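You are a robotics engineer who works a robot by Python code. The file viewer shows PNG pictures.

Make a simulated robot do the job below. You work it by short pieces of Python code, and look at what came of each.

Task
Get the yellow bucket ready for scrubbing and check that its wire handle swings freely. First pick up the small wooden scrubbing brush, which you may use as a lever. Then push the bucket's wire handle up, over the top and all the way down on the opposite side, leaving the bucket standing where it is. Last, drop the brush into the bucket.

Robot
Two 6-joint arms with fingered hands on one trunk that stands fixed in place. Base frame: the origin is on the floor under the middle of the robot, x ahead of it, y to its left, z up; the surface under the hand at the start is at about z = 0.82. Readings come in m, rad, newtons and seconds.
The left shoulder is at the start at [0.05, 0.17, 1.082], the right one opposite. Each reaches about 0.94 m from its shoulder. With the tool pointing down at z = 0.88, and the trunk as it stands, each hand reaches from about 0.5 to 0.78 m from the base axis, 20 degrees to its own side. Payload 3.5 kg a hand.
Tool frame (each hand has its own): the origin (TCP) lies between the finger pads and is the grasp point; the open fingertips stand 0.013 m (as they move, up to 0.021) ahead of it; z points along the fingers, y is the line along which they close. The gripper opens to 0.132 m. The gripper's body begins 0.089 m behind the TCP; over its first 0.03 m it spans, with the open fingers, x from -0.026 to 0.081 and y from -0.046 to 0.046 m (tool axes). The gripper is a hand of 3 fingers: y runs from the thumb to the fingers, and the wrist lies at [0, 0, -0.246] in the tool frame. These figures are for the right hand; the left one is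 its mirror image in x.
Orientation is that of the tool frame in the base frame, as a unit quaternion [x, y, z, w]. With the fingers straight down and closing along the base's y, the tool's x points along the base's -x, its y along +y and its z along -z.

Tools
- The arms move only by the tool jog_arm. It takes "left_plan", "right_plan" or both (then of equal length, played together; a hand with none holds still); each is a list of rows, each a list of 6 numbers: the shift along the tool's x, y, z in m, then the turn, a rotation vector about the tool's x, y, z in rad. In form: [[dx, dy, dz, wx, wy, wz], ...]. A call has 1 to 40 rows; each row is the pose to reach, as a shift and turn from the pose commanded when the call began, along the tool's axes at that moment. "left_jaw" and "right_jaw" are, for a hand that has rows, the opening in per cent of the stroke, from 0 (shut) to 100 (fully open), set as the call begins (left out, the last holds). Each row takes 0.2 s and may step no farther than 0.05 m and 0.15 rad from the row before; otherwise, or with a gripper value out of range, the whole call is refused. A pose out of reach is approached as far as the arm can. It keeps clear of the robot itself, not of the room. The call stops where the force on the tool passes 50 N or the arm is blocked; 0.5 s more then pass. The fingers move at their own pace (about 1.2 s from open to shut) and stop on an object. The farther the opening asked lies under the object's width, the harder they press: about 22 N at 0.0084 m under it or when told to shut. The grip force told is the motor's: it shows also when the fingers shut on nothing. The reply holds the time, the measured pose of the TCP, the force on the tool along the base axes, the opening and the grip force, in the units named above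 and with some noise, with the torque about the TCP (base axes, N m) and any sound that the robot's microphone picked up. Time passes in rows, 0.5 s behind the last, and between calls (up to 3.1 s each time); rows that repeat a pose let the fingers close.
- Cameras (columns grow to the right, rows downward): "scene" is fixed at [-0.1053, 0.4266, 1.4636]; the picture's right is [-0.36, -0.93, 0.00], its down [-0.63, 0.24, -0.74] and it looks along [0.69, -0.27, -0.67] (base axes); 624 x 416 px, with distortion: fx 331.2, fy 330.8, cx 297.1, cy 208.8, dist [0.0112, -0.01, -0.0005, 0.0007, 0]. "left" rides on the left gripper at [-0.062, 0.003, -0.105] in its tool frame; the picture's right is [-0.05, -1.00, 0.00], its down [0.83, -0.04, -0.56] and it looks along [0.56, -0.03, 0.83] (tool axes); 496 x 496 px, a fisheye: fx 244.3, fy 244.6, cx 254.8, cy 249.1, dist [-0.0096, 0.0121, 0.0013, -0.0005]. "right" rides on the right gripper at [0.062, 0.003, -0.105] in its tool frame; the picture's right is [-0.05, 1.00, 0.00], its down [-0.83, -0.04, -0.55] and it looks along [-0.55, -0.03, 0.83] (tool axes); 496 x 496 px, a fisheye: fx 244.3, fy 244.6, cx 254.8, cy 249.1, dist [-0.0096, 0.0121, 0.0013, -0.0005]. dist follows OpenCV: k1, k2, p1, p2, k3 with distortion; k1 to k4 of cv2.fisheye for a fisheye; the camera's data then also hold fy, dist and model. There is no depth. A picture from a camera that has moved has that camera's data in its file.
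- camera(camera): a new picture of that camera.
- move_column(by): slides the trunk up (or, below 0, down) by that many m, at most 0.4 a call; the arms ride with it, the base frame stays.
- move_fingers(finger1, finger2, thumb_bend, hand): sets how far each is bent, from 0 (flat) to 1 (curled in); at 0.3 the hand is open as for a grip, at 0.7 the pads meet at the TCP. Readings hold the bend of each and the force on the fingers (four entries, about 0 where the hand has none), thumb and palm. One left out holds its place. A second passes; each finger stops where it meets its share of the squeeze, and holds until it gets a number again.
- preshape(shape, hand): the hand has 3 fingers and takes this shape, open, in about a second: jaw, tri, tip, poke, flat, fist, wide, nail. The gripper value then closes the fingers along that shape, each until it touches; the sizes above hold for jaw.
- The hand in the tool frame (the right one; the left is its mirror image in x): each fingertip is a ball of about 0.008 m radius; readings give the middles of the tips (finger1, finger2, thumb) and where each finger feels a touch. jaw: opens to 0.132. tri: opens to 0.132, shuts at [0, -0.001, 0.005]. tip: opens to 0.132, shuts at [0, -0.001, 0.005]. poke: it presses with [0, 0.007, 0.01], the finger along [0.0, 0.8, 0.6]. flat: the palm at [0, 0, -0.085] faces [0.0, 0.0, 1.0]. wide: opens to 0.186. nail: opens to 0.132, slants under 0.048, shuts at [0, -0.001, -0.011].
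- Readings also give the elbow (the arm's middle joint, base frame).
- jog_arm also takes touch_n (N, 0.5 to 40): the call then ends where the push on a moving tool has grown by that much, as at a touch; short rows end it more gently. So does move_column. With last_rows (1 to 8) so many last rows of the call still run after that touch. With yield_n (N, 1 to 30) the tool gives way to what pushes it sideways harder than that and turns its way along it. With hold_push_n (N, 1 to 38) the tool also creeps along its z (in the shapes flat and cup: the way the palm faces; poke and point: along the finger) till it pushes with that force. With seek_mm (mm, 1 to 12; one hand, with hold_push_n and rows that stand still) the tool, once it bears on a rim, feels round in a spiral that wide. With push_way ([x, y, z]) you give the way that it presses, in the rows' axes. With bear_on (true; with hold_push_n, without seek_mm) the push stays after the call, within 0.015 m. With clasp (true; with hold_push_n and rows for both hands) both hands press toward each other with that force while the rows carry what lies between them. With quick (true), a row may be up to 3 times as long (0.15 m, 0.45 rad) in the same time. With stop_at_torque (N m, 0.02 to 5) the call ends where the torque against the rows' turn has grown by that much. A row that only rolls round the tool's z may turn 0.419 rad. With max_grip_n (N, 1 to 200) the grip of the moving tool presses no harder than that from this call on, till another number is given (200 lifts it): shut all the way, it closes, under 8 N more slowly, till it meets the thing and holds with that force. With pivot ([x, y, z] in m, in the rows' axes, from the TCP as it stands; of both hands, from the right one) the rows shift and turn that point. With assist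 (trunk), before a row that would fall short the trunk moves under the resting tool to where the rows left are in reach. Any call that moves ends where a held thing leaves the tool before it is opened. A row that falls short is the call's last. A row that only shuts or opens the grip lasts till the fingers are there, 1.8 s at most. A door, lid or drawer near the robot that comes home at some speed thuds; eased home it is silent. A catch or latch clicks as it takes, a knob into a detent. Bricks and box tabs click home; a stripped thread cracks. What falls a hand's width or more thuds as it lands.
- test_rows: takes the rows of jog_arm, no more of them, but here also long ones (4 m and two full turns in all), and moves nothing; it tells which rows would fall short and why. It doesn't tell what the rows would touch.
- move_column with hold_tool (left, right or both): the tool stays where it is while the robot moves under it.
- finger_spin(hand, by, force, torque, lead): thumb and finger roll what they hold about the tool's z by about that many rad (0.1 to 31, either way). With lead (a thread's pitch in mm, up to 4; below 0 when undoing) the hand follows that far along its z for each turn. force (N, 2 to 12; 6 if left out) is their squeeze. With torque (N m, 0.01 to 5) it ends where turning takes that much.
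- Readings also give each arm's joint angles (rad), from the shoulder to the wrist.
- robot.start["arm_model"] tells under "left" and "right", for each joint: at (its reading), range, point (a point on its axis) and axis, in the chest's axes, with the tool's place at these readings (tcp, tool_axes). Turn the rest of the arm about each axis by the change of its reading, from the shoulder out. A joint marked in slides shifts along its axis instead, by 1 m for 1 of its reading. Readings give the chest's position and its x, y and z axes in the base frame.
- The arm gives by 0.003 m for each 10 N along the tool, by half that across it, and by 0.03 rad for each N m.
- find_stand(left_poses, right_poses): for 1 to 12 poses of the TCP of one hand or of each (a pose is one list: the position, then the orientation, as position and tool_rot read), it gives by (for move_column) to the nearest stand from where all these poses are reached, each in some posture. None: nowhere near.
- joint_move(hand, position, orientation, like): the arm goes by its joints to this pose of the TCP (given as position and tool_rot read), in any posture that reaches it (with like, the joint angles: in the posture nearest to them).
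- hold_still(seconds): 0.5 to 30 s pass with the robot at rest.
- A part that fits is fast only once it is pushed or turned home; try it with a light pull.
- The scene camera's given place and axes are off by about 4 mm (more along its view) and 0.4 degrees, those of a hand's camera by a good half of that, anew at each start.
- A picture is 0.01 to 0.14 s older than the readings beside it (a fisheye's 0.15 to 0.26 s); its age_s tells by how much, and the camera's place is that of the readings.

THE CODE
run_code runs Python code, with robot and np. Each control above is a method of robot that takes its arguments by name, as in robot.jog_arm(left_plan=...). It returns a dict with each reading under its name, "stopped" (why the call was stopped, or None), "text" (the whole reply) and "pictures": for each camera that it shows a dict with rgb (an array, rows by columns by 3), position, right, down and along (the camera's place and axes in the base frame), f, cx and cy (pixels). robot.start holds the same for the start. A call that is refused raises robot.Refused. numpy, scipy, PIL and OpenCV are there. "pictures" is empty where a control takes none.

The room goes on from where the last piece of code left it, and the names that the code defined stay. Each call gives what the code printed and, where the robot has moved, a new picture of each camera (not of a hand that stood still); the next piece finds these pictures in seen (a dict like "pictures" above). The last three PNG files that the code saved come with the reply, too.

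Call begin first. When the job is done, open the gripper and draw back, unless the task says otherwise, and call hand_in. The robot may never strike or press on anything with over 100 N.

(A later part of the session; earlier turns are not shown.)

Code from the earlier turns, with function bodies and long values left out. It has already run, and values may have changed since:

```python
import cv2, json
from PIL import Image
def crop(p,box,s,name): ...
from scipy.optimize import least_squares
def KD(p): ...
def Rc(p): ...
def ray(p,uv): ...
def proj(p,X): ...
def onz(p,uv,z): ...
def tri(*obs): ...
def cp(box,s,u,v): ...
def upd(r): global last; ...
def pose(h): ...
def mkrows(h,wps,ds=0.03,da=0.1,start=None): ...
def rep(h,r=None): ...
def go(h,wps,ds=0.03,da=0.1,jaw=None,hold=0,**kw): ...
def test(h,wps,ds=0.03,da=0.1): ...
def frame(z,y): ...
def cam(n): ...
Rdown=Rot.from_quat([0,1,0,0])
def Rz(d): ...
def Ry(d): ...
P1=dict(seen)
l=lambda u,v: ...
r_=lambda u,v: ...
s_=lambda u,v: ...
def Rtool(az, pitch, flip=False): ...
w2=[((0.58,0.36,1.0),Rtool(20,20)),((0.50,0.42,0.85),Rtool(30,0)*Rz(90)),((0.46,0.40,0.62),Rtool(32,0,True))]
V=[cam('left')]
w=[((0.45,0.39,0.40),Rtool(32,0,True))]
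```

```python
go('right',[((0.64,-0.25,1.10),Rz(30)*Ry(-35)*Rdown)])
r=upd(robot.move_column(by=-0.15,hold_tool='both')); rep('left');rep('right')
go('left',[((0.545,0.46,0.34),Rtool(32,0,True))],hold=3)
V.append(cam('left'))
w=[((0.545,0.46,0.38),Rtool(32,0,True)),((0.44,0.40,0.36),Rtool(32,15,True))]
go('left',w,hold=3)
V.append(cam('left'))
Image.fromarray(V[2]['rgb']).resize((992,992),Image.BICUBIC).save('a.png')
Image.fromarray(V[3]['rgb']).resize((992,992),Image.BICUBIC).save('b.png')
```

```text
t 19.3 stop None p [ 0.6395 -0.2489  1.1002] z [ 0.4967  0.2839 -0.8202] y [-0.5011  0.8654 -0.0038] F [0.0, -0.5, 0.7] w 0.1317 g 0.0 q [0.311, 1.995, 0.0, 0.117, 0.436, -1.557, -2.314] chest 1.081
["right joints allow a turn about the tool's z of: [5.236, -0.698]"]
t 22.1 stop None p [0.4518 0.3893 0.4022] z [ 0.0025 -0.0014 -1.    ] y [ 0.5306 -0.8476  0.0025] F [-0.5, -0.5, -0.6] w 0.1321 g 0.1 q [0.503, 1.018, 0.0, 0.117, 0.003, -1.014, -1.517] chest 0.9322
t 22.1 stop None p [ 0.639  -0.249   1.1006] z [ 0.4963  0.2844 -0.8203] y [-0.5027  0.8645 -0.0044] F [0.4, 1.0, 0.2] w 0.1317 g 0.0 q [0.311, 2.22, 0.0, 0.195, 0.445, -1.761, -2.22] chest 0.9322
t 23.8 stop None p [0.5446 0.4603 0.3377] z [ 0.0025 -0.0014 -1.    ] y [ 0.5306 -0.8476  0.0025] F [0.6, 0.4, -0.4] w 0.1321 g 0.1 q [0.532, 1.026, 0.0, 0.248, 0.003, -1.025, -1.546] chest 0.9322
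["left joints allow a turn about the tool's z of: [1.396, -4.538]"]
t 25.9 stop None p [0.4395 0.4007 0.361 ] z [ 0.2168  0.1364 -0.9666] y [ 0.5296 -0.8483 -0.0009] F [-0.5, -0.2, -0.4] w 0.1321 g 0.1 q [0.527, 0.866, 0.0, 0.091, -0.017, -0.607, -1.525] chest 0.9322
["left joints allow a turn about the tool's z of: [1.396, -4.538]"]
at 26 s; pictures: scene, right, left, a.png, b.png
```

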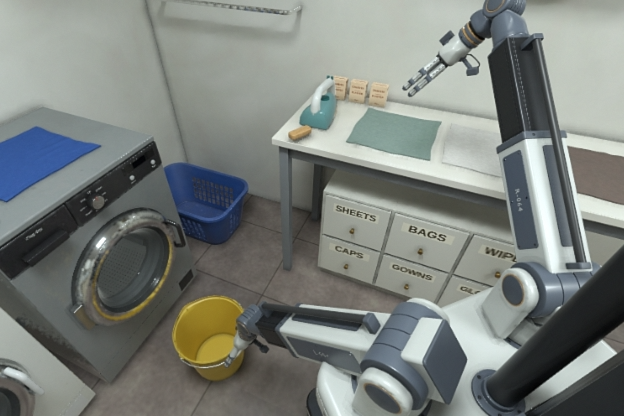

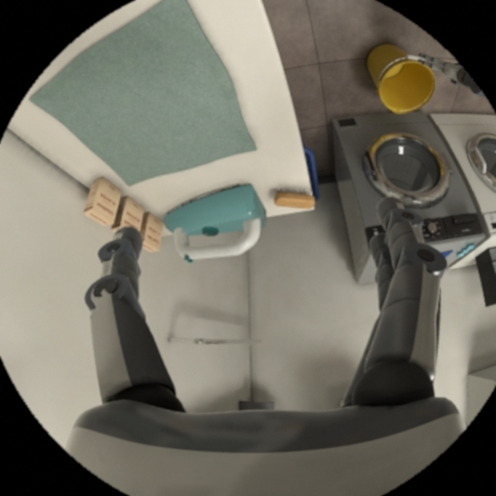

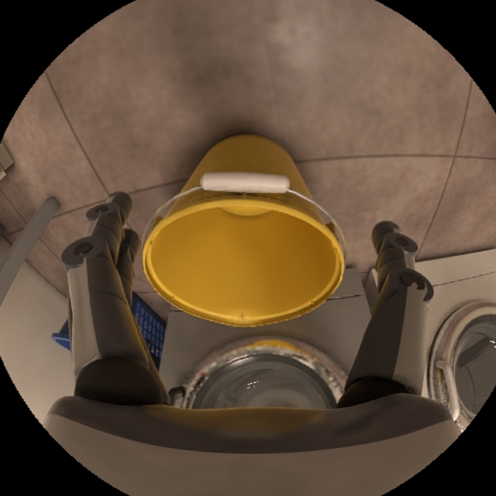

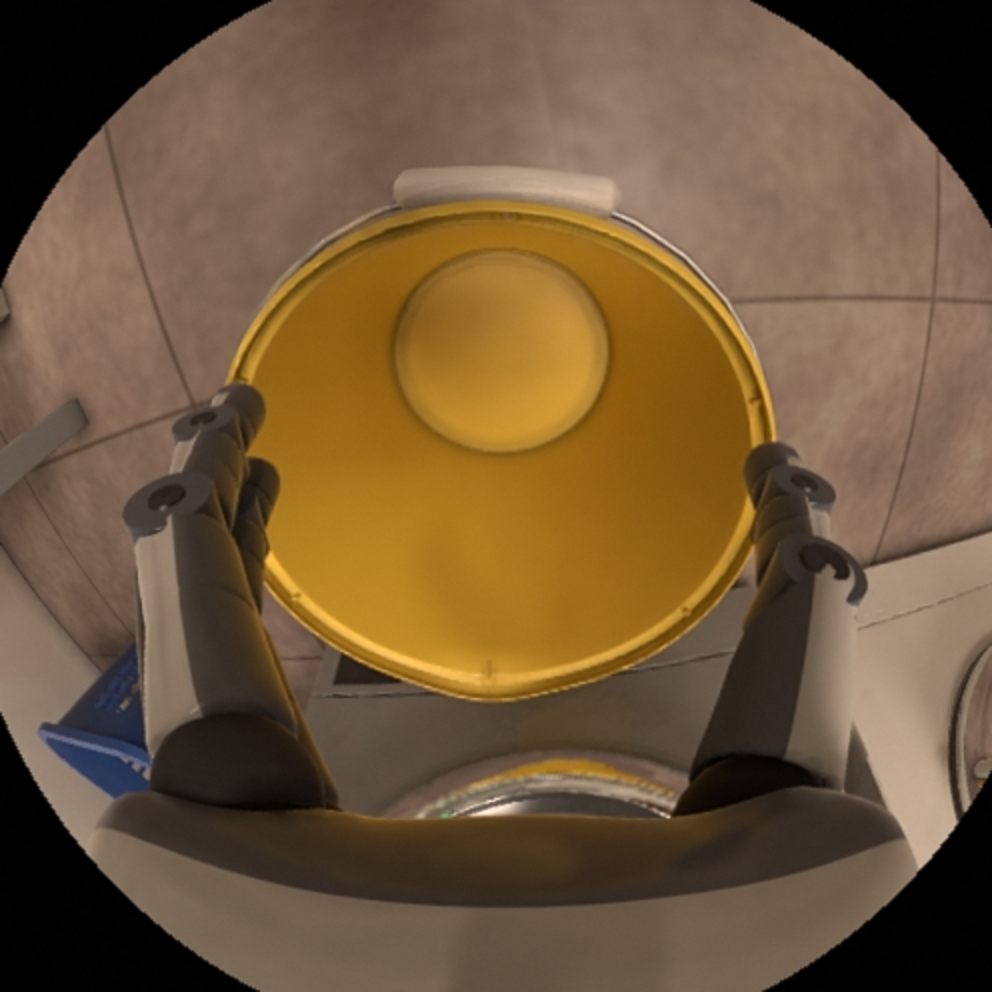

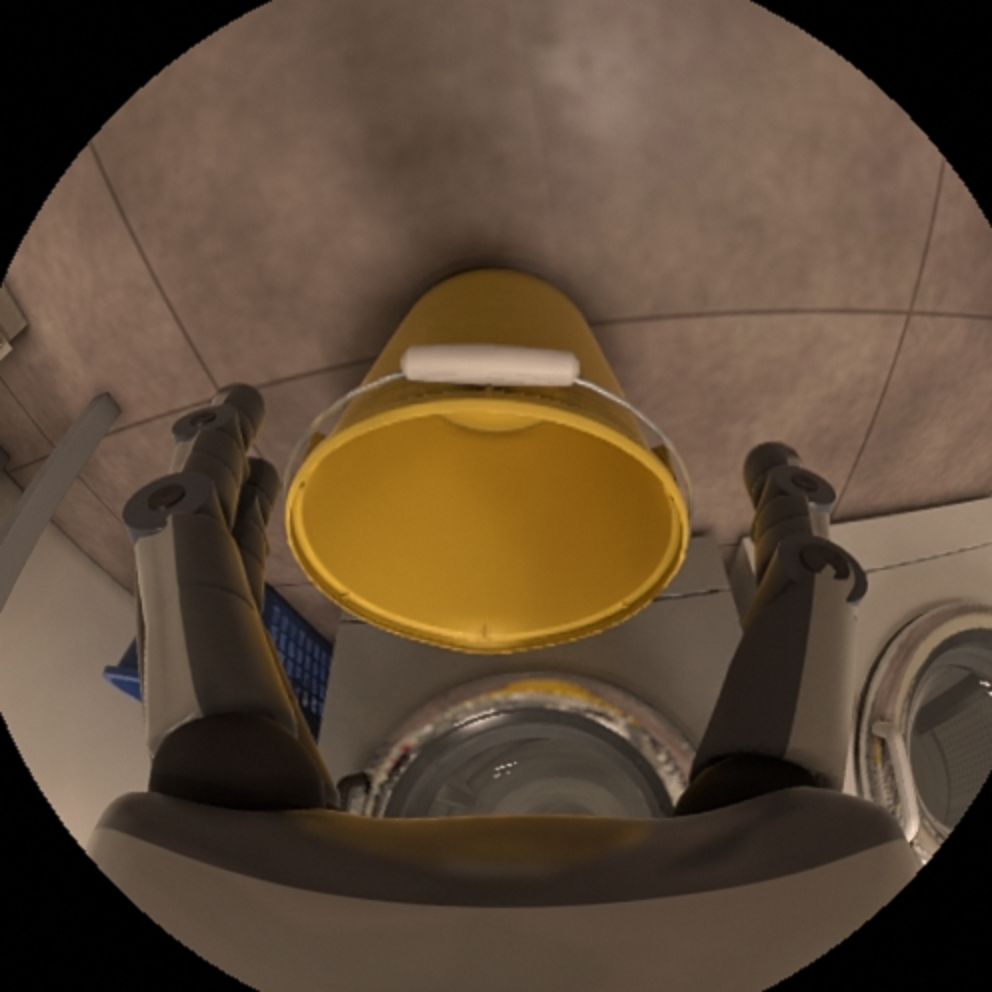

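```python
w=[((0.40,0.52,0.38),Rtool(10,5,True)),((0.41,0.66,0.34),Rtool(-12,10,True))]
test('left',w)
go('left',w,hold=3)
V.append(cam('left'))
Image.fromarray(V[4]['rgb']).resize((992,992),Image.BICUBIC).save('a.png')
h=lambda i,u,v:(V[i],(u/2-0.5,v/2-0.5))
print('gripL',tri(h(0,464,302),h(1,440,393),h(2,395,189),h(3,402,365)))
print('gripR',tri(h(0,555,304),h(1,591,399),h(2,620,193),h(3,579,369)))
print('spout mark',tri(h(1,497,687),h(2,489,668),h(3,485,631)))
print('mark2',tri(h(1,361,641),h(2,296,597),h(3,343,597)))
print('mark3',tri(h(1,637,649),h(2,687,612),h(3,626,603)))
print('floor x',tri(h(0,803,315),h(1,884,370),h(2,933,299),h(3,909,312)))
```

```text
every row is in reach
left fingertips at the last pose, as now bent (base frame): [[0.384, 0.589, 0.334], [0.407, 0.584, 0.338], [0.426, 0.733, 0.337]]
t 28.6 stop None p [0.4098 0.6594 0.3415] z [ 0.1725 -0.0359 -0.9844] y [-0.2056 -0.9786 -0.0003] F [0.1, 0.6, 0.3] w 0.1321 g 0.0 q [1.005, 1.038, 0.0, 0.265, 0.197, -0.984, -2.889] chest 0.9322
["left joints allow a turn about the tool's z of: [0.0, -5.76]"]
gripL (array([0.5112, 0.3789, 0.2374]), [0.0011, 0.0001, 0.0003, 0.001])
gripR (array([0.4616, 0.4533, 0.2393]), [0.0009, 0.001, 0.0006, 0.0013])
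spout mark (array([0.7211, 0.5635, 0.246 ]), [0.0022, 0.0007, 0.0017])
mark2 (array([0.7275, 0.4301, 0.2545]), [0.0014, 0.0016, 0.0011])
mark3 (array([0.6075, 0.6325, 0.2468]), [0.0023, 0.0011, 0.0014])
floor x (array([ 0.2307,  0.835 , -0.0067]), [0.0037, 0.0017, 0.0013, 0.0023])
at 29 s; pictures: scene, left, a.png
```

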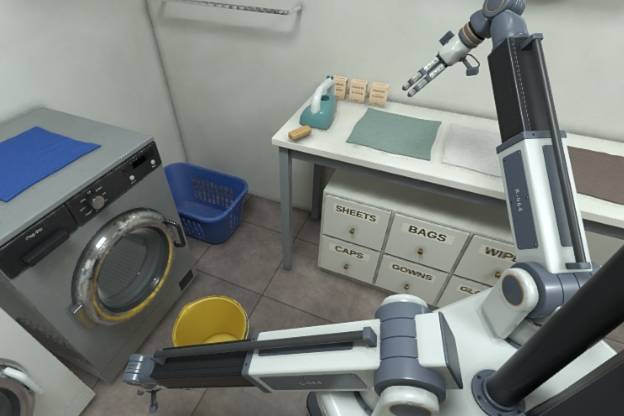

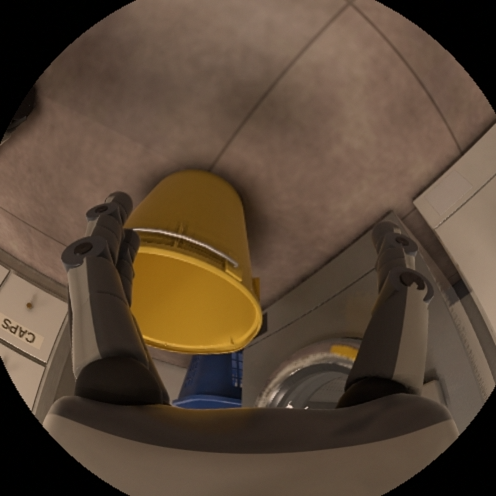

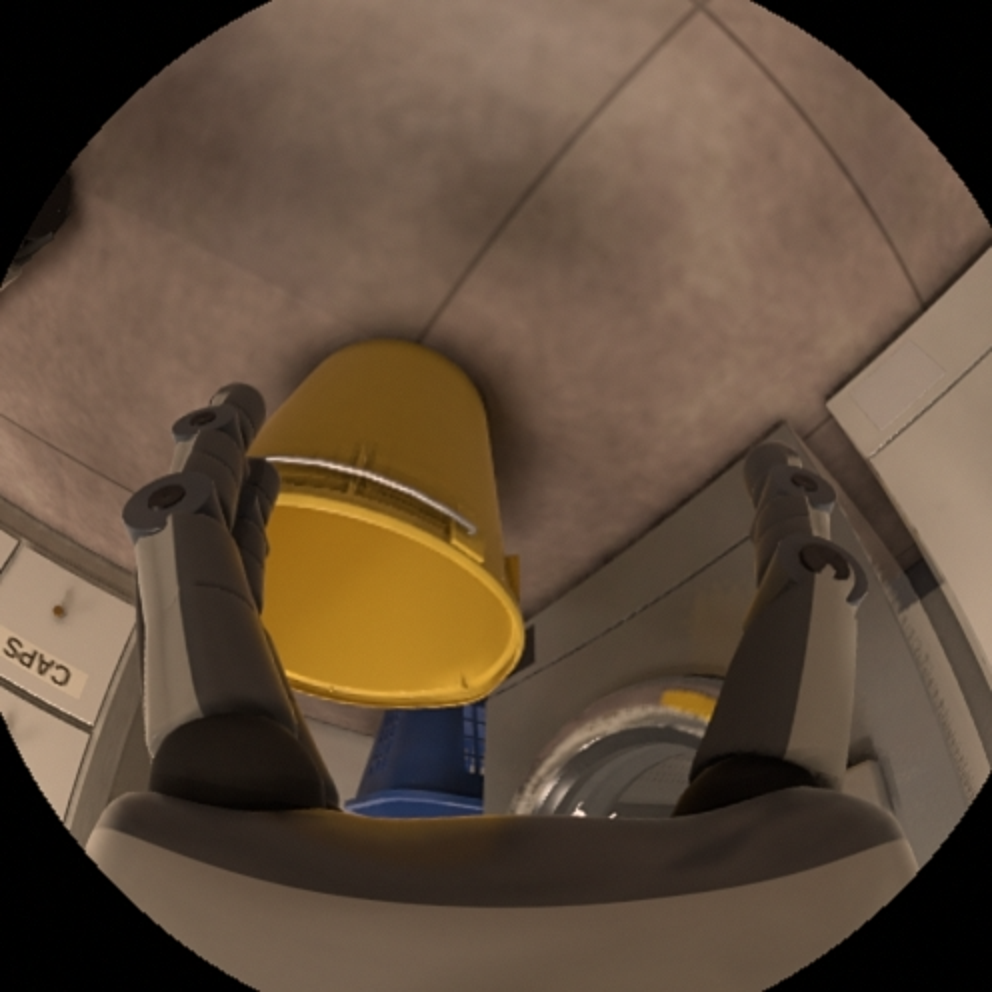

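```python
# outer silhouette points of rim
obs=[(1,(314,565)),(1,(697,565)),(1,(335,625)),(1,(672,636)),(1,(400,683)),(1,(600,688)),
(2,(508,203)),(2,(400,213)),(2,(620,222)),(2,(300,280)),(2,(710,291)),(2,(240,360)),(2,(770,410)),(2,(330,640)),(2,(690,625)),
(3,(287,520)),(3,(691,530)),(3,(330,594)),(3,(640,607)),(0,(372,430)),(0,(634,430)),(0,(420,518)),(0,(590,518)),(4,(524,630))]
def res(x):
    return [np.hypot(*(onz(*h(i,*uv),x[2])[:2]-x[:2]))-x[3] for i,uv in obs]
s=least_squares(res,[0.61,0.5,0.255,0.135]);print(s.x,s.fun)
cx,cy,zr,rr=s.x
G=np.array([0.4864,0.4161,0.2383]); print('grip rad',np.hypot(cx-G[0],cy-G[1]),np.degrees(np.arctan2(cy-G[1],cx-G[0])), np.degrees(np.arctan2(0.0496,0.0744)))
az=np.radians(33.5);U=np.array([np.cos(az),np.sin(az),0]);N=np.array([-U[1],U[0],0]);Z=np.array([0,0,1.]);C=np.array([cx,cy,0])
def onplane(p,uv,X0,n):
    o,d=ray(p,uv);return o+d*((X0-o)@n)/(d@n)
def loc(X): X=np.array(X)-C; return np.array([X@U,X@N,X[2]])
for off in(0.135,0.14,0.145): print('pivot',loc(onplane(*h(4,474,530),C+N*off,N)))
def overlay(p,curves,box,s,name):
    im=cv2.resize(p['rgb'][box[1]:box[3],box[0]:box[2]],None,fx=s,fy=s,interpolation=cv2.INTER_CUBIC).copy()
    for X,col in curves:
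        for u,v in (proj(p,X)-np.array(box[:2])+0.5)*s:
            cv2.circle(im,(int(u),int(v)),2,col,-1)
    Image.fromarray(im).save(name)
t=np.linspace(0,2*np.pi,73)
ring=lambda r,z:C+np.outer(r*np.cos(t),U)+np.outer(r*np.sin(t),N)+Z*z
cur=[(ring(rr,zr),(255,0,0)),(np.array([G]),(0,0,255))]
overlay(V[2],cur,(100,60,400,360),3.3,'a.png')
overlay(V[3],cur,(130,120,360,340),4.3,'b.png')
overlay(V[4],cur,(110,160,290,360),5,'c.png')
for uv in [(508,167),(508,203)]: print(loc(onz(*h(2,*uv),0.2383)))
```

```text
[0.6125 0.496  0.2568 0.1414] [ 0.0005 -0.0006  0.0009  0.002   0.0053  0.0027  0.0002  0.0017  0.0027 -0.0024  0.0001 -0.0023 -0.0021 -0.0027 -0.0033 -0.0018  0.002  -0.0019 -0.0015
  0.003   0.0002 -0.0011 -0.0003 -0.0012]
grip rad 0.1492282136995933 32.35128551620943 33.69006752597979
pivot [0.0115 0.135  0.2277]
pivot [0.0071 0.14   0.2337]
pivot [0.0027 0.145  0.2398]
[-0.1568  0.0029  0.2383]
[-0.1418  0.0033  0.2383]
at 29 s; pictures: a.png, b.png, c.png
```

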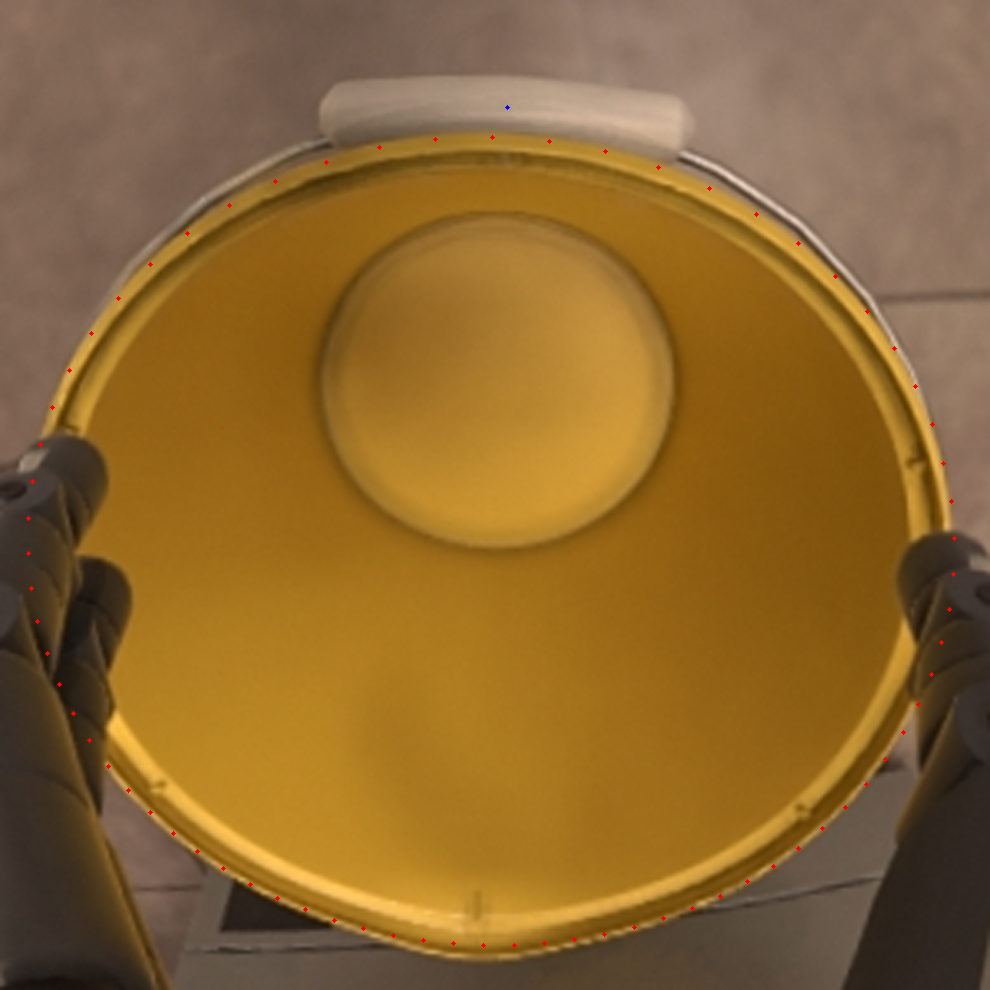

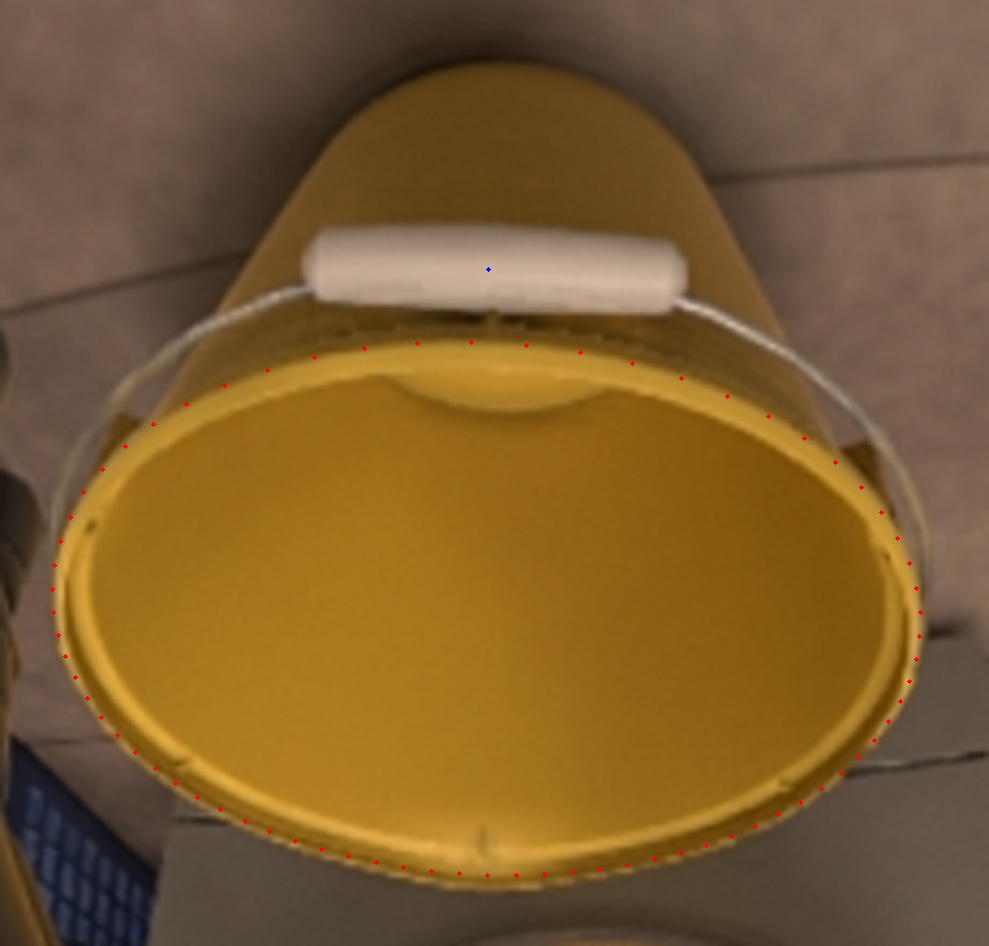

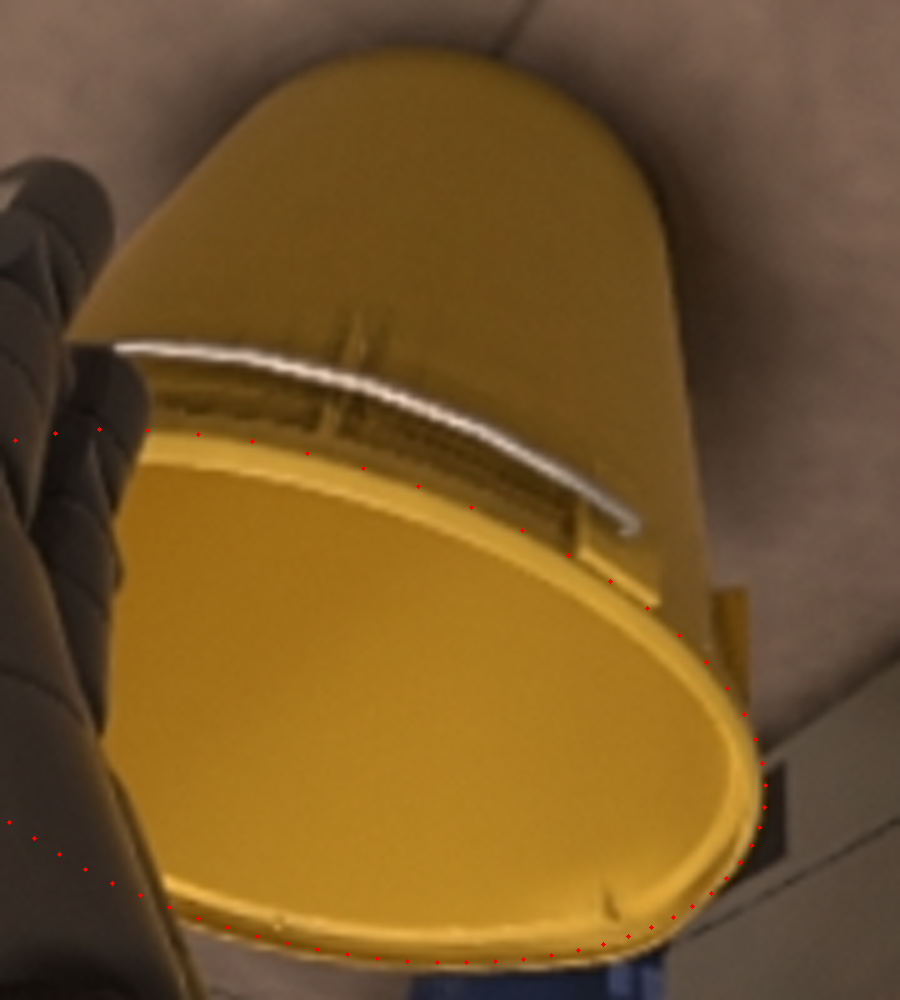

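```python
go('right',[((0.72,-0.33,1.08),Rz(40)*Ry(-35)*Rdown)])
w=[((0.45,0.52,0.50),Rtool(20,5,True)),((0.50,0.42,0.70),Rtool(30,0)*Rz(90)),((0.58,0.36,0.90),Rtool(20,30))]
test('left',w,0.04,0.14); print(len(mkrows('left',w,0.04,0.14)))
go('left',w,0.04,0.14)
r=upd(robot.move_column(by=0.03)); rep('left')
w=[((0.70,0.20,0.99),Rtool(10,60)),((0.83,-0.02,0.93),Rtool(17,63))]
test('left',w)
go('left',w,hold=3)
B=[cam('left')]
Image.fromarray(B[0]['rgb']).resize((992,992),Image.BICUBIC).save('a.png')
for p_ in (20,25,30,35):
    print(p_); test('left',[((0.915,0.007,0.843),Rtool(17,90-p_))])
```

```text
t 29.9 stop None p [ 0.7122 -0.3216  1.0816] z [ 0.4465  0.3575 -0.8203] y [-0.6264  0.7795 -0.0012] F [0.4, -0.3, 0.1] w 0.1317 g 0.0 q [0.412, 2.101, 0.0, 0.276, 0.543, -1.754, -2.461] chest 0.9322
['right hand out of reach, approached as far as the arm can: row 4 (row 4: joint 3 at its end (1 is at the shoulder); short by 0.015 m and 0.017 rad)', "right joints allow a turn about the tool's z of: [5.411, -0.524]"]
left hand would fall short: row 26, 27, 28, 29, 30 (row 26: joint 6 at its end (1 is at the shoulder); short by 0.007 m and 2.269 rad; another posture of the arm reaches the last pose; with assist the robot looks for a place from which the rows are in reach)
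left fingertips at the last pose, as now bent (base frame): [[0.567, 0.434, 0.901], [0.547, 0.426, 0.889], [0.607, 0.29, 0.896]]
30
t 36.4 stop None p [0.5793 0.3605 0.9007] z [ 0.4705  0.1683 -0.8662] y [-0.3382  0.9411 -0.0009] F [-0.2, 0.6, -0.2] w 0.1321 g 0.1 q [0.344, 1.967, 0.0, 0.056, 0.002, -1.445, 1.573] chest 0.9322
["left joints allow a turn about the tool's z of: [4.538, -1.396]"]
t 37.4 stop None p [0.5788 0.3583 0.9308] z [ 0.4665  0.1692 -0.8682] y [-0.3438  0.9391 -0.0017] F [-0.2, 0.1, 0.1] w 0.1321 g 0.1 q [0.34, 1.97, 0.0, 0.056, -0.003, -1.449, 1.581] chest 0.9592
every row is in reach
left fingertips at the last pose, as now bent (base frame): [[0.818, 0.054, 0.938], [0.807, 0.051, 0.917], [0.855, -0.09, 0.927]]
t 42.0 stop None p [ 0.8291 -0.0205  0.9291] z [ 0.854   0.2582 -0.4516] y [-0.2888  0.9574  0.0014] F [0.3, 0.7, 0.0] w 0.1321 g 0.1 q [-0.419, 1.703, 0.0, 0.206, -0.824, -0.913, 2.524] chest 0.9593
["left joints allow a turn about the tool's z of: [5.411, -0.349]"]
20
every row is in reach
left fingertips at the last pose, as now bent (base frame): [[0.902, 0.081, 0.853], [0.894, 0.079, 0.831], [0.941, -0.062, 0.842]]
25
every row is in reach
left fingertips at the last pose, as now bent (base frame): [[0.903, 0.082, 0.852], [0.893, 0.079, 0.831], [0.941, -0.062, 0.842]]
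30
every row is in reach
left fingertips at the last pose, as now bent (base frame): [[0.904, 0.082, 0.852], [0.892, 0.078, 0.831], [0.941, -0.063, 0.842]]
35
left hand would fall short: row 5 (row 5: joint 3 at its end (1 is at the shoulder); short by 0.013 m and 0.017 rad; no clear posture reaches the last pose from here; it does with the tool turned by [-0.087, -0.419, -0.297] rad about the base axes; with assist the robot looks for a place from which the rows are in reach)
left fingertips at the last pose, as now bent (base frame): [[0.904, 0.082, 0.851], [0.891, 0.078, 0.831], [0.941, -0.063, 0.841]]
at 42 s; pictures: scene, right, left, a.png
```

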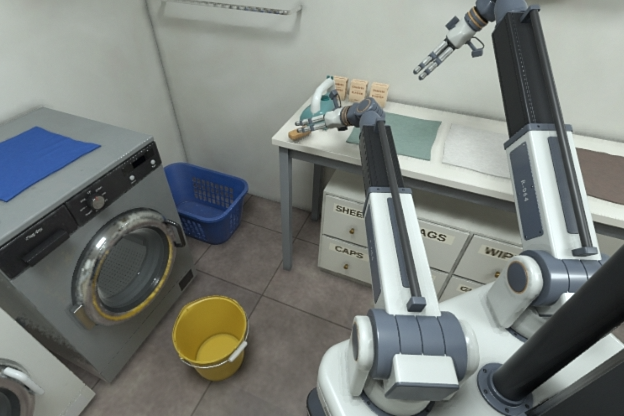

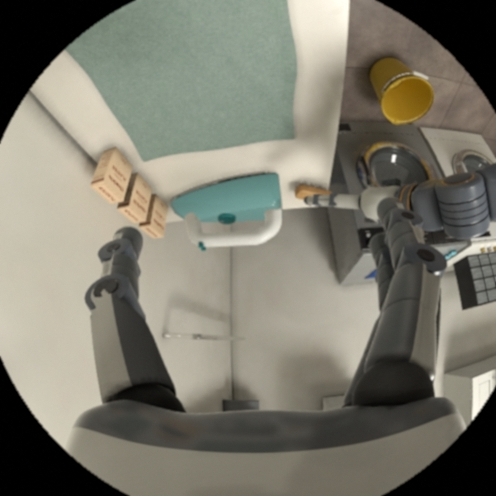

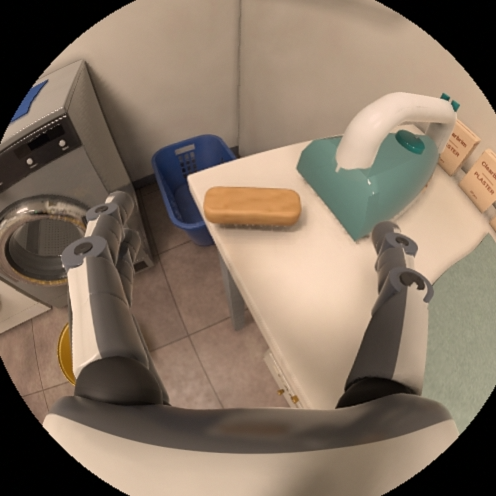

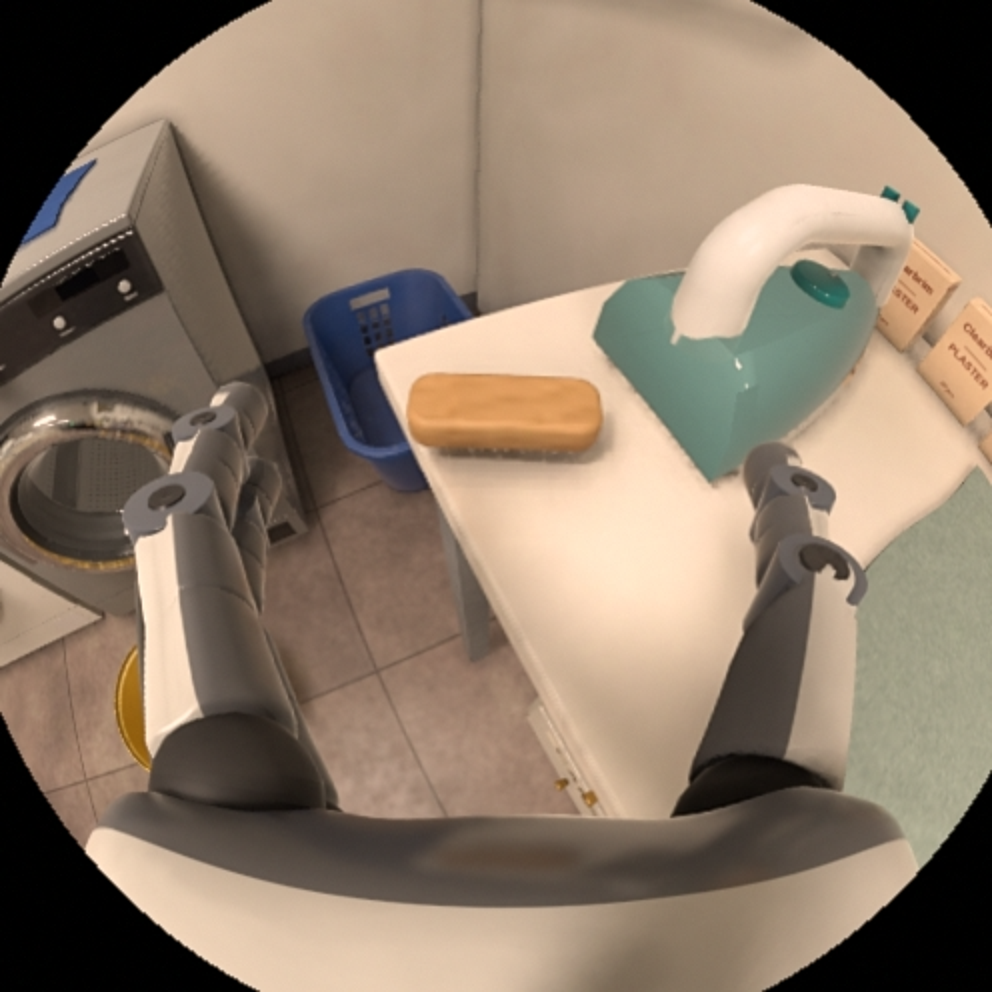

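```python
go('left',[((0.84,-0.016,0.865),Rtool(17,72))],hold=3)
B.append(cam('left'))
go('left',[((0.895,0.002,0.905),Rtool(17,63))],hold=3)
B.append(cam('left'))
crop(B[0],(180,160,330,260),6.5,'a.png')
crop(B[1],(160,130,350,260),5.2,'b.png')
crop(B[2],(160,210,350,340),5.2,'c.png')
```

```text
t 43.3 stop None p [ 0.8389 -0.0151  0.8662] z [ 0.9083  0.2819 -0.309 ] y [-0.2955  0.9554  0.003 ] F [-0.5, 0.3, 0.3] w 0.1321 g 0.0 q [-0.422, 1.543, 0.0, 0.199, -1.143, -0.763, 2.84] chest 0.9592
["left joints allow a turn about the tool's z of: [5.76, -0.175]"]
t 44.8 stop None p [0.8958 0.0034 0.9044] z [ 0.8525  0.2602 -0.4534] y [-0.2921  0.9564 -0.0005] F [1.0, 0.8, 0.4] w 0.1321 g 0.0 q [-0.347, 1.656, 0.0, 0.257, -0.81, -0.831, 2.513] chest 0.9592
["left joints allow a turn about the tool's z of: [5.411, -0.349]"]
at 45 s; pictures: scene, left, a.png, b.png, c.png
```

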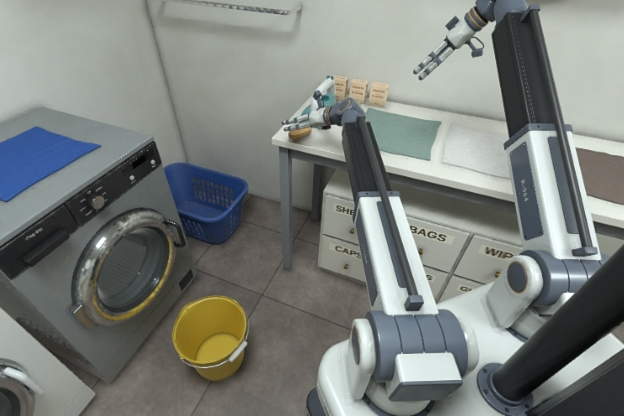

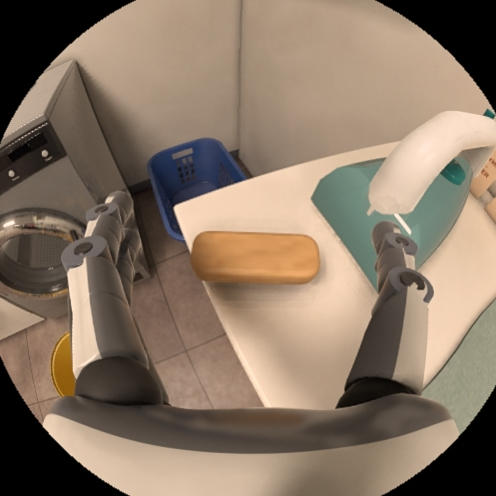

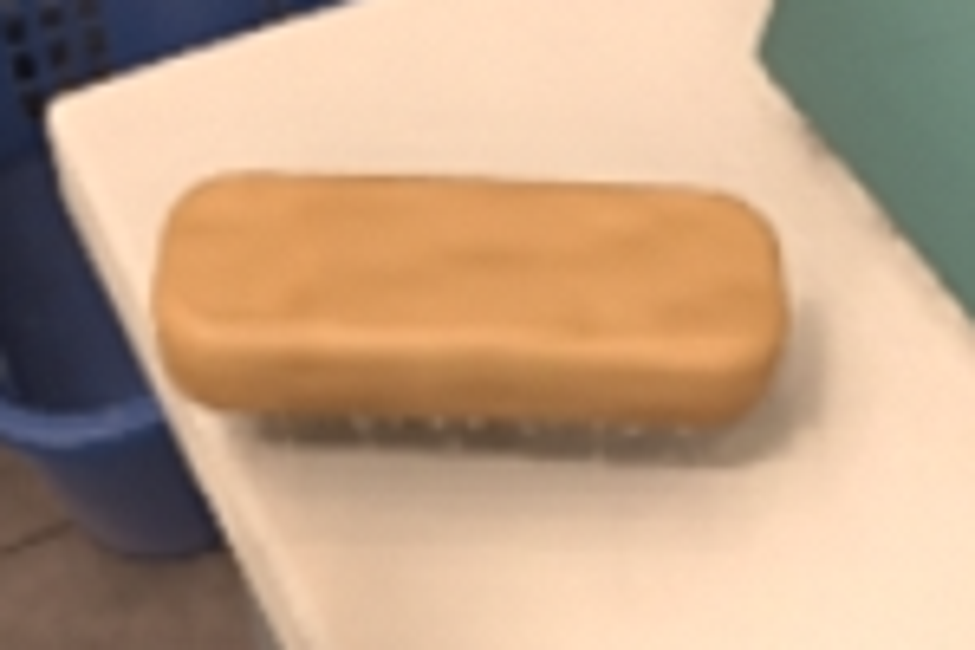

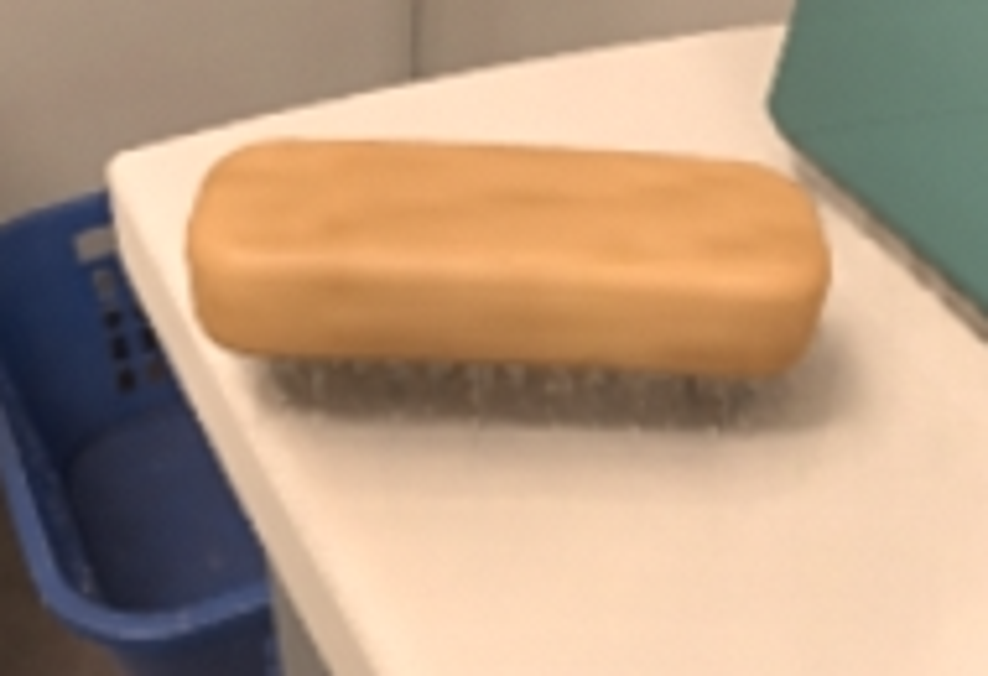

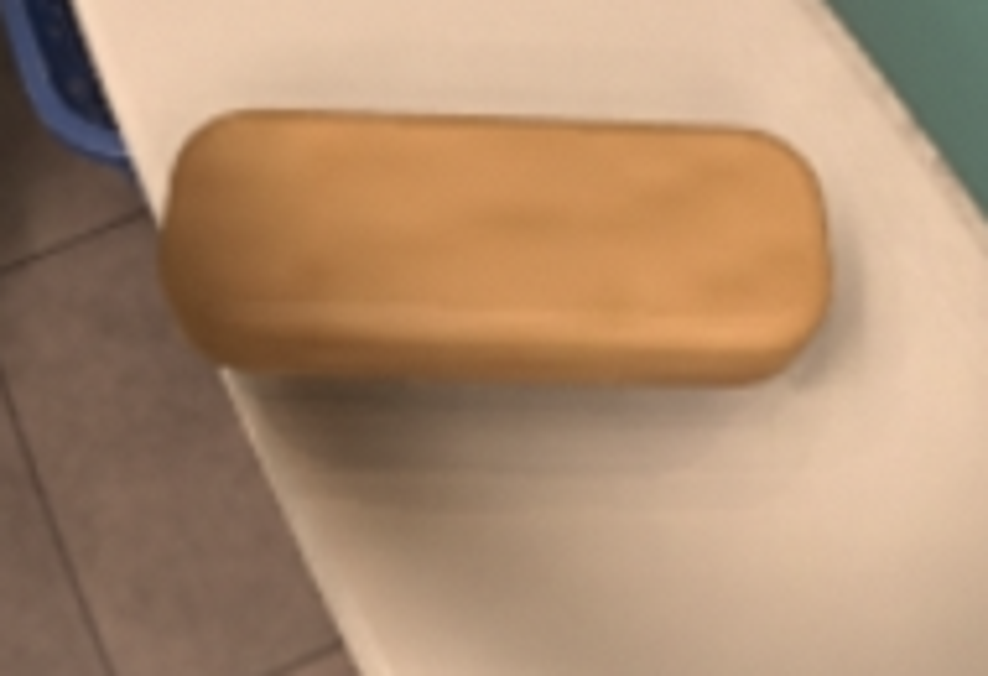

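```python
def woodmask(p,box):
    im=p['rgb'].astype(float); r,g,b=im[...,0],im[...,1],im[...,2]
    m=((r-b)/(r+1)>0.40)&(r>70)
    M=np.zeros(m.shape,np.uint8); M[box[1]:box[3],box[0]:box[2]]=m[box[1]:box[3],box[0]:box[2]]
    n,lab,st,_=cv2.connectedComponentsWithStats(M); k=1+np.argmax(st[1:,4]); return (lab==k)
def boxpts(L,W,H,rc=0.011,re=0.003):
    pts=[]
    for sx,sy,a0 in((1,1,0),(-1,1,90),(-1,-1,180),(1,-1,270)):
        for a in np.radians(a0+np.linspace(0,90,7)):
            for sz in(1,-1):
                for e in np.radians([0,30,60,90]):
                    r=rc-re+re*np.cos(e)
                    pts.append([sx*(W/2-rc)+r*np.cos(a),sy*(L/2-rc)+r*np.sin(a),sz*(H/2-re+re*np.sin(e))])
    return np.array(pts)
dirs=np.array([[np.cos(a),np.sin(a)] for a in np.linspace(0,2*np.pi,24,endpoint=False)])
def supp(m):
    v,u=np.nonzero(m); return (np.c_[u,v]@dirs.T).max(0)+0.3
views=[(B[0],(180,160,330,260)),(B[1],(160,130,350,260)),(B[2],(160,210,350,340)),(P1['left'],(250,160,330,215))]
sp=[supp(woodmask(*v)) for v in views]
def model(x): return Rz(x[3]).apply(boxpts(*x[4:7]))+x[:3]
def res(x): return np.concatenate([(proj(v[0],model(x))@dirs.T).max(0)-s for v,s in zip(views,sp)])
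s=least_squares(res,[0.917,0.008,0.842,17,0.094,0.036,0.017],x_scale=[.01,.01,.01,5,.01,.01,.01],loss='soft_l1');print(s.x,np.abs(s.fun).reshape(4,-1).mean(1)); bx=s.x
print('corner',tri((B[0],cp((180,160),6.5,52,105)),(B[1],cp((160,130),5.2,112,160)),(B[2],(173.5,206)),l(75,435)))
overlay(B[1],[(model(bx),(255,0,0))],views[1][1],5.2,'a.png')
for sh in('tri','tip','jaw'):
    r=upd(robot.preshape(shape=sh,hand='left')); print(sh,r['left_fingertips'])
```

```text
[ 0.9142  0.0065  0.8457 17.6014  0.0937  0.0359  0.0188] [0.2994 0.5246 1.038  0.6088]
corner (array([0.955 , 0.1052, 0.8199]), [0.0004, 0.0007, 0.0003, 0.0001])
tri [[-0.0121, 0.0741, 0.0056], [0.0121, 0.0743, 0.0053], [-0.0001, -0.0747, 0.0042]]
tip [[-0.0121, 0.0741, 0.0056], [0.0121, 0.0743, 0.0053], [-0.0001, -0.0747, 0.0042]]
jaw [[-0.0121, 0.0741, 0.0056], [0.0121, 0.0743, 0.0053], [-0.0001, -0.0747, 0.0042]]
at 47 s; pictures: scene, a.png
```

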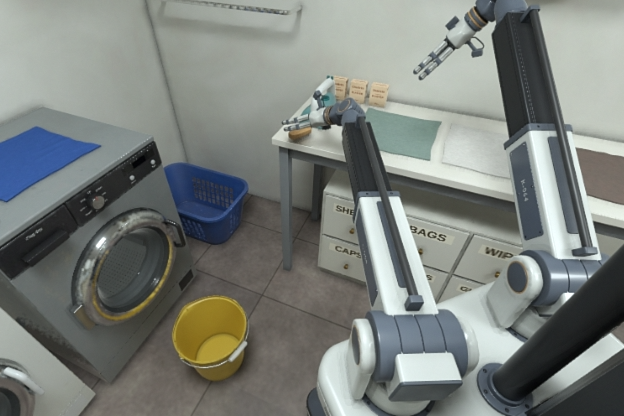

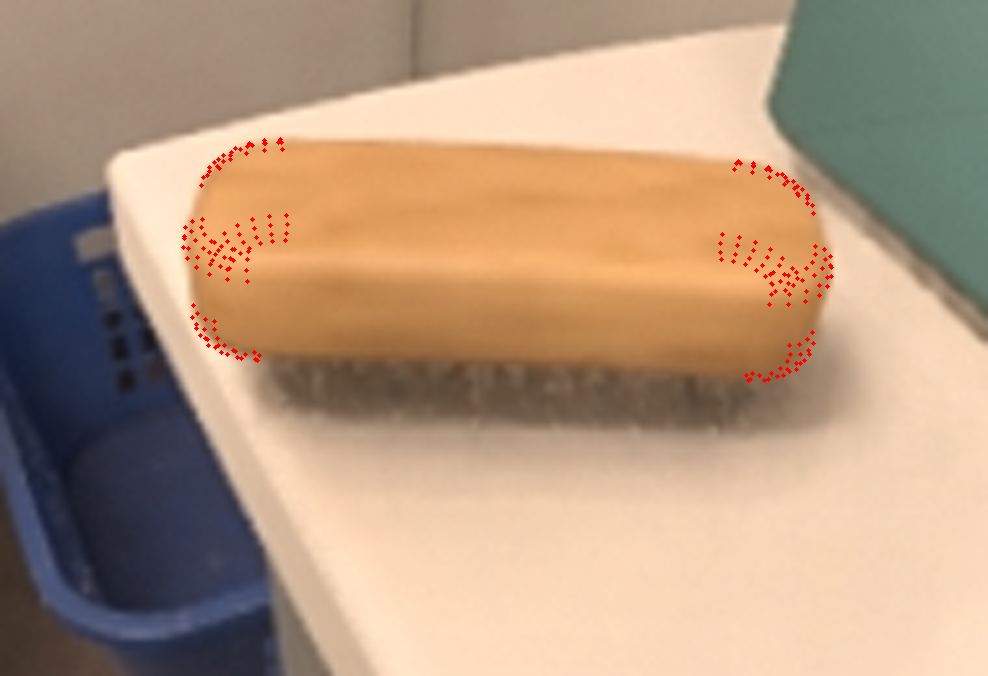

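```python
def jaw(h,pc,n=4,**kw):
    r=upd(robot.jog_arm(**{h+'_plan':[[0]*6]*n,h+'_jaw':pc},**kw)); print(r['stopped'],r[h+'_width'],r[h+'_gripper_force'],r[h+'_fingertips'],r[h+'_finger forces'],r[h+'_wrist_force']); return r
jaw('left',71); Fimg=cam('left')
jaw('left',90)
Image.fromarray(Fimg['rgb']).resize((992,992),Image.BICUBIC).save('a.png')
Rg=Rtool(17.6,60)
test('left',[((0.909,0.005,0.847),Rg)])
```

```text
None 0.0931 0.1 [[-0.012, 0.0553, 0.005], [0.0119, 0.0561, 0.0049], [0.0001, -0.0563, 0.0039]] [0.1, 0.0, 0.0, 0.1, 0.0, 0.1] [0.2, 0.7, -1.2]
None 0.1189 0.0 [[-0.0125, 0.0671, 0.005], [0.0118, 0.067, 0.0049], [0.0002, -0.0692, 0.0037]] [0.0, 0.0, 0.0, 0.1, 0.0, 0.2] [0.9, 0.6, 0.2]
every row is in reach
left fingertips at the last pose, as now bent (base frame): [[0.899, 0.071, 0.855], [0.888, 0.067, 0.834], [0.934, -0.061, 0.845]]
at 51 s; pictures: scene, left, a.png
```

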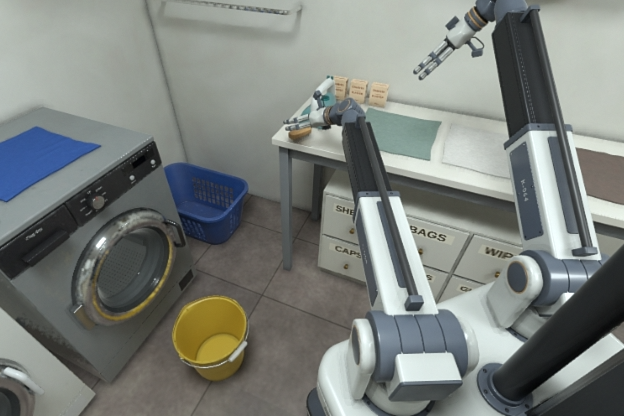

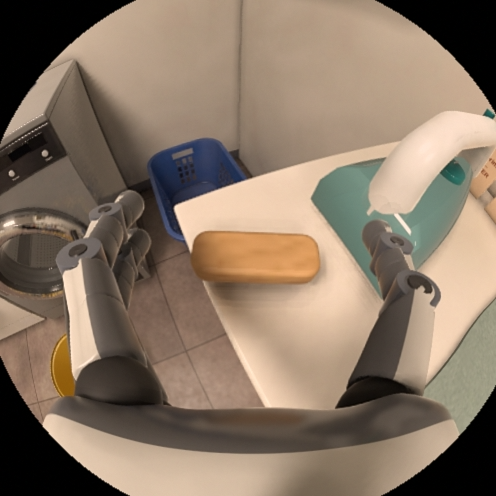

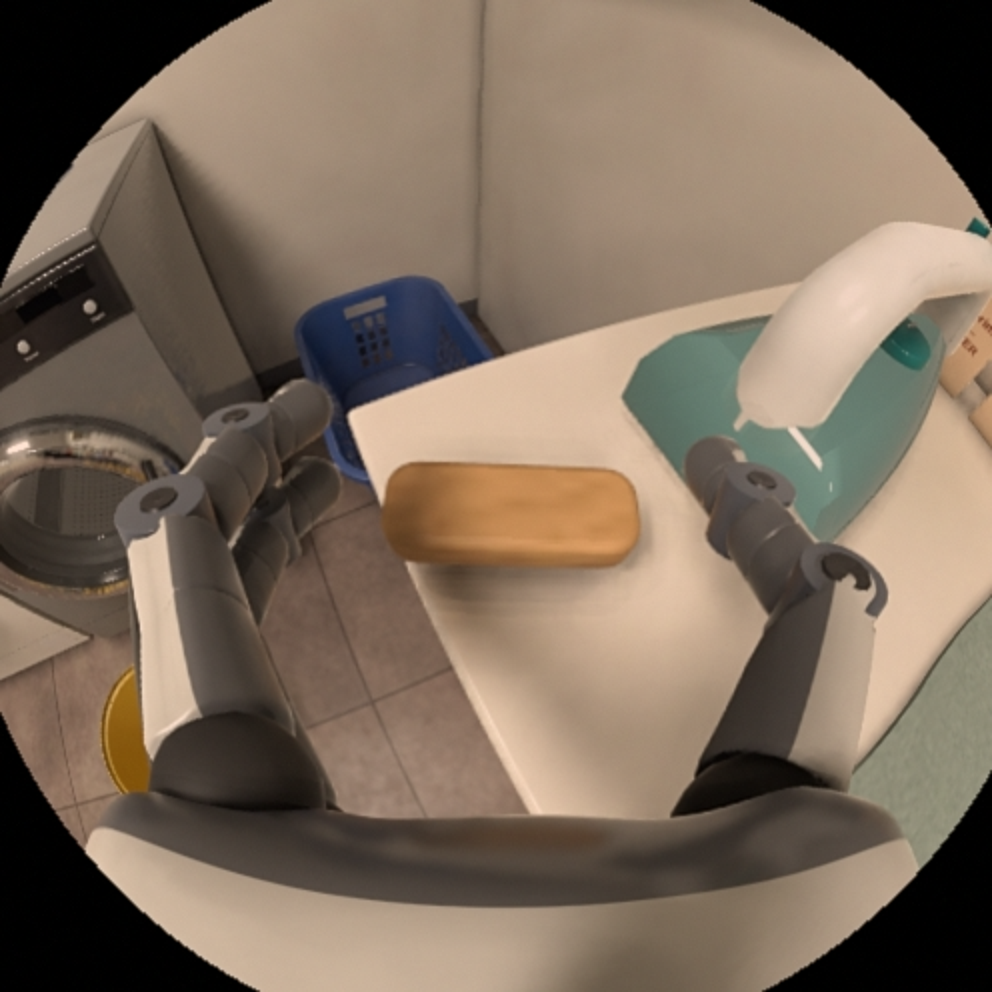

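```python
Fw=np.array([np.cos(np.radians(17.6)),np.sin(np.radians(17.6)),0])
pg=bx[:3]-0.004*Fw+np.array([0,0,0.0015])
go('left',[(pg-0.02*Fw+Z*0.035,Rg)],ds=0.015)
go('left',[(pg,Rg)],ds=0.008,touch_n=4,hold=2)
print(pg)
a=cam('left');b=cam('right')
overlay(a,[(model(bx),(255,0,0))],(60,130,440,330),2.6,'a.png')
crop(b,(260,150,380,240),8,'b.png')
```

```text
t 51.8 stop None p [ 0.8904 -0.0021  0.883 ] z [ 0.8268  0.2578 -0.5   ] y [-0.2962  0.9551  0.0027] F [0.7, -0.1, 0.4] w 0.1189 g 0.0 q [-0.353, 1.642, 0.0, 0.26, -0.766, -0.864, 2.494] chest 0.9593
["left joints allow a turn about the tool's z of: [5.411, -0.524]"]
t 54.5 stop None p [0.9121 0.0067 0.845 ] z [ 0.8232  0.2665 -0.5013] y [-0.3057  0.9521  0.0041] F [0.4, 0.4, -0.4] w 0.1189 g 0.0 q [-0.335, 1.587, 0.0, 0.276, -0.794, -0.82, 2.536] chest 0.9592
["left joints allow a turn about the tool's z of: [5.411, -0.349]"]
[0.9104 0.0053 0.8472]
at 55 s; pictures: scene, left, a.png, b.png
```

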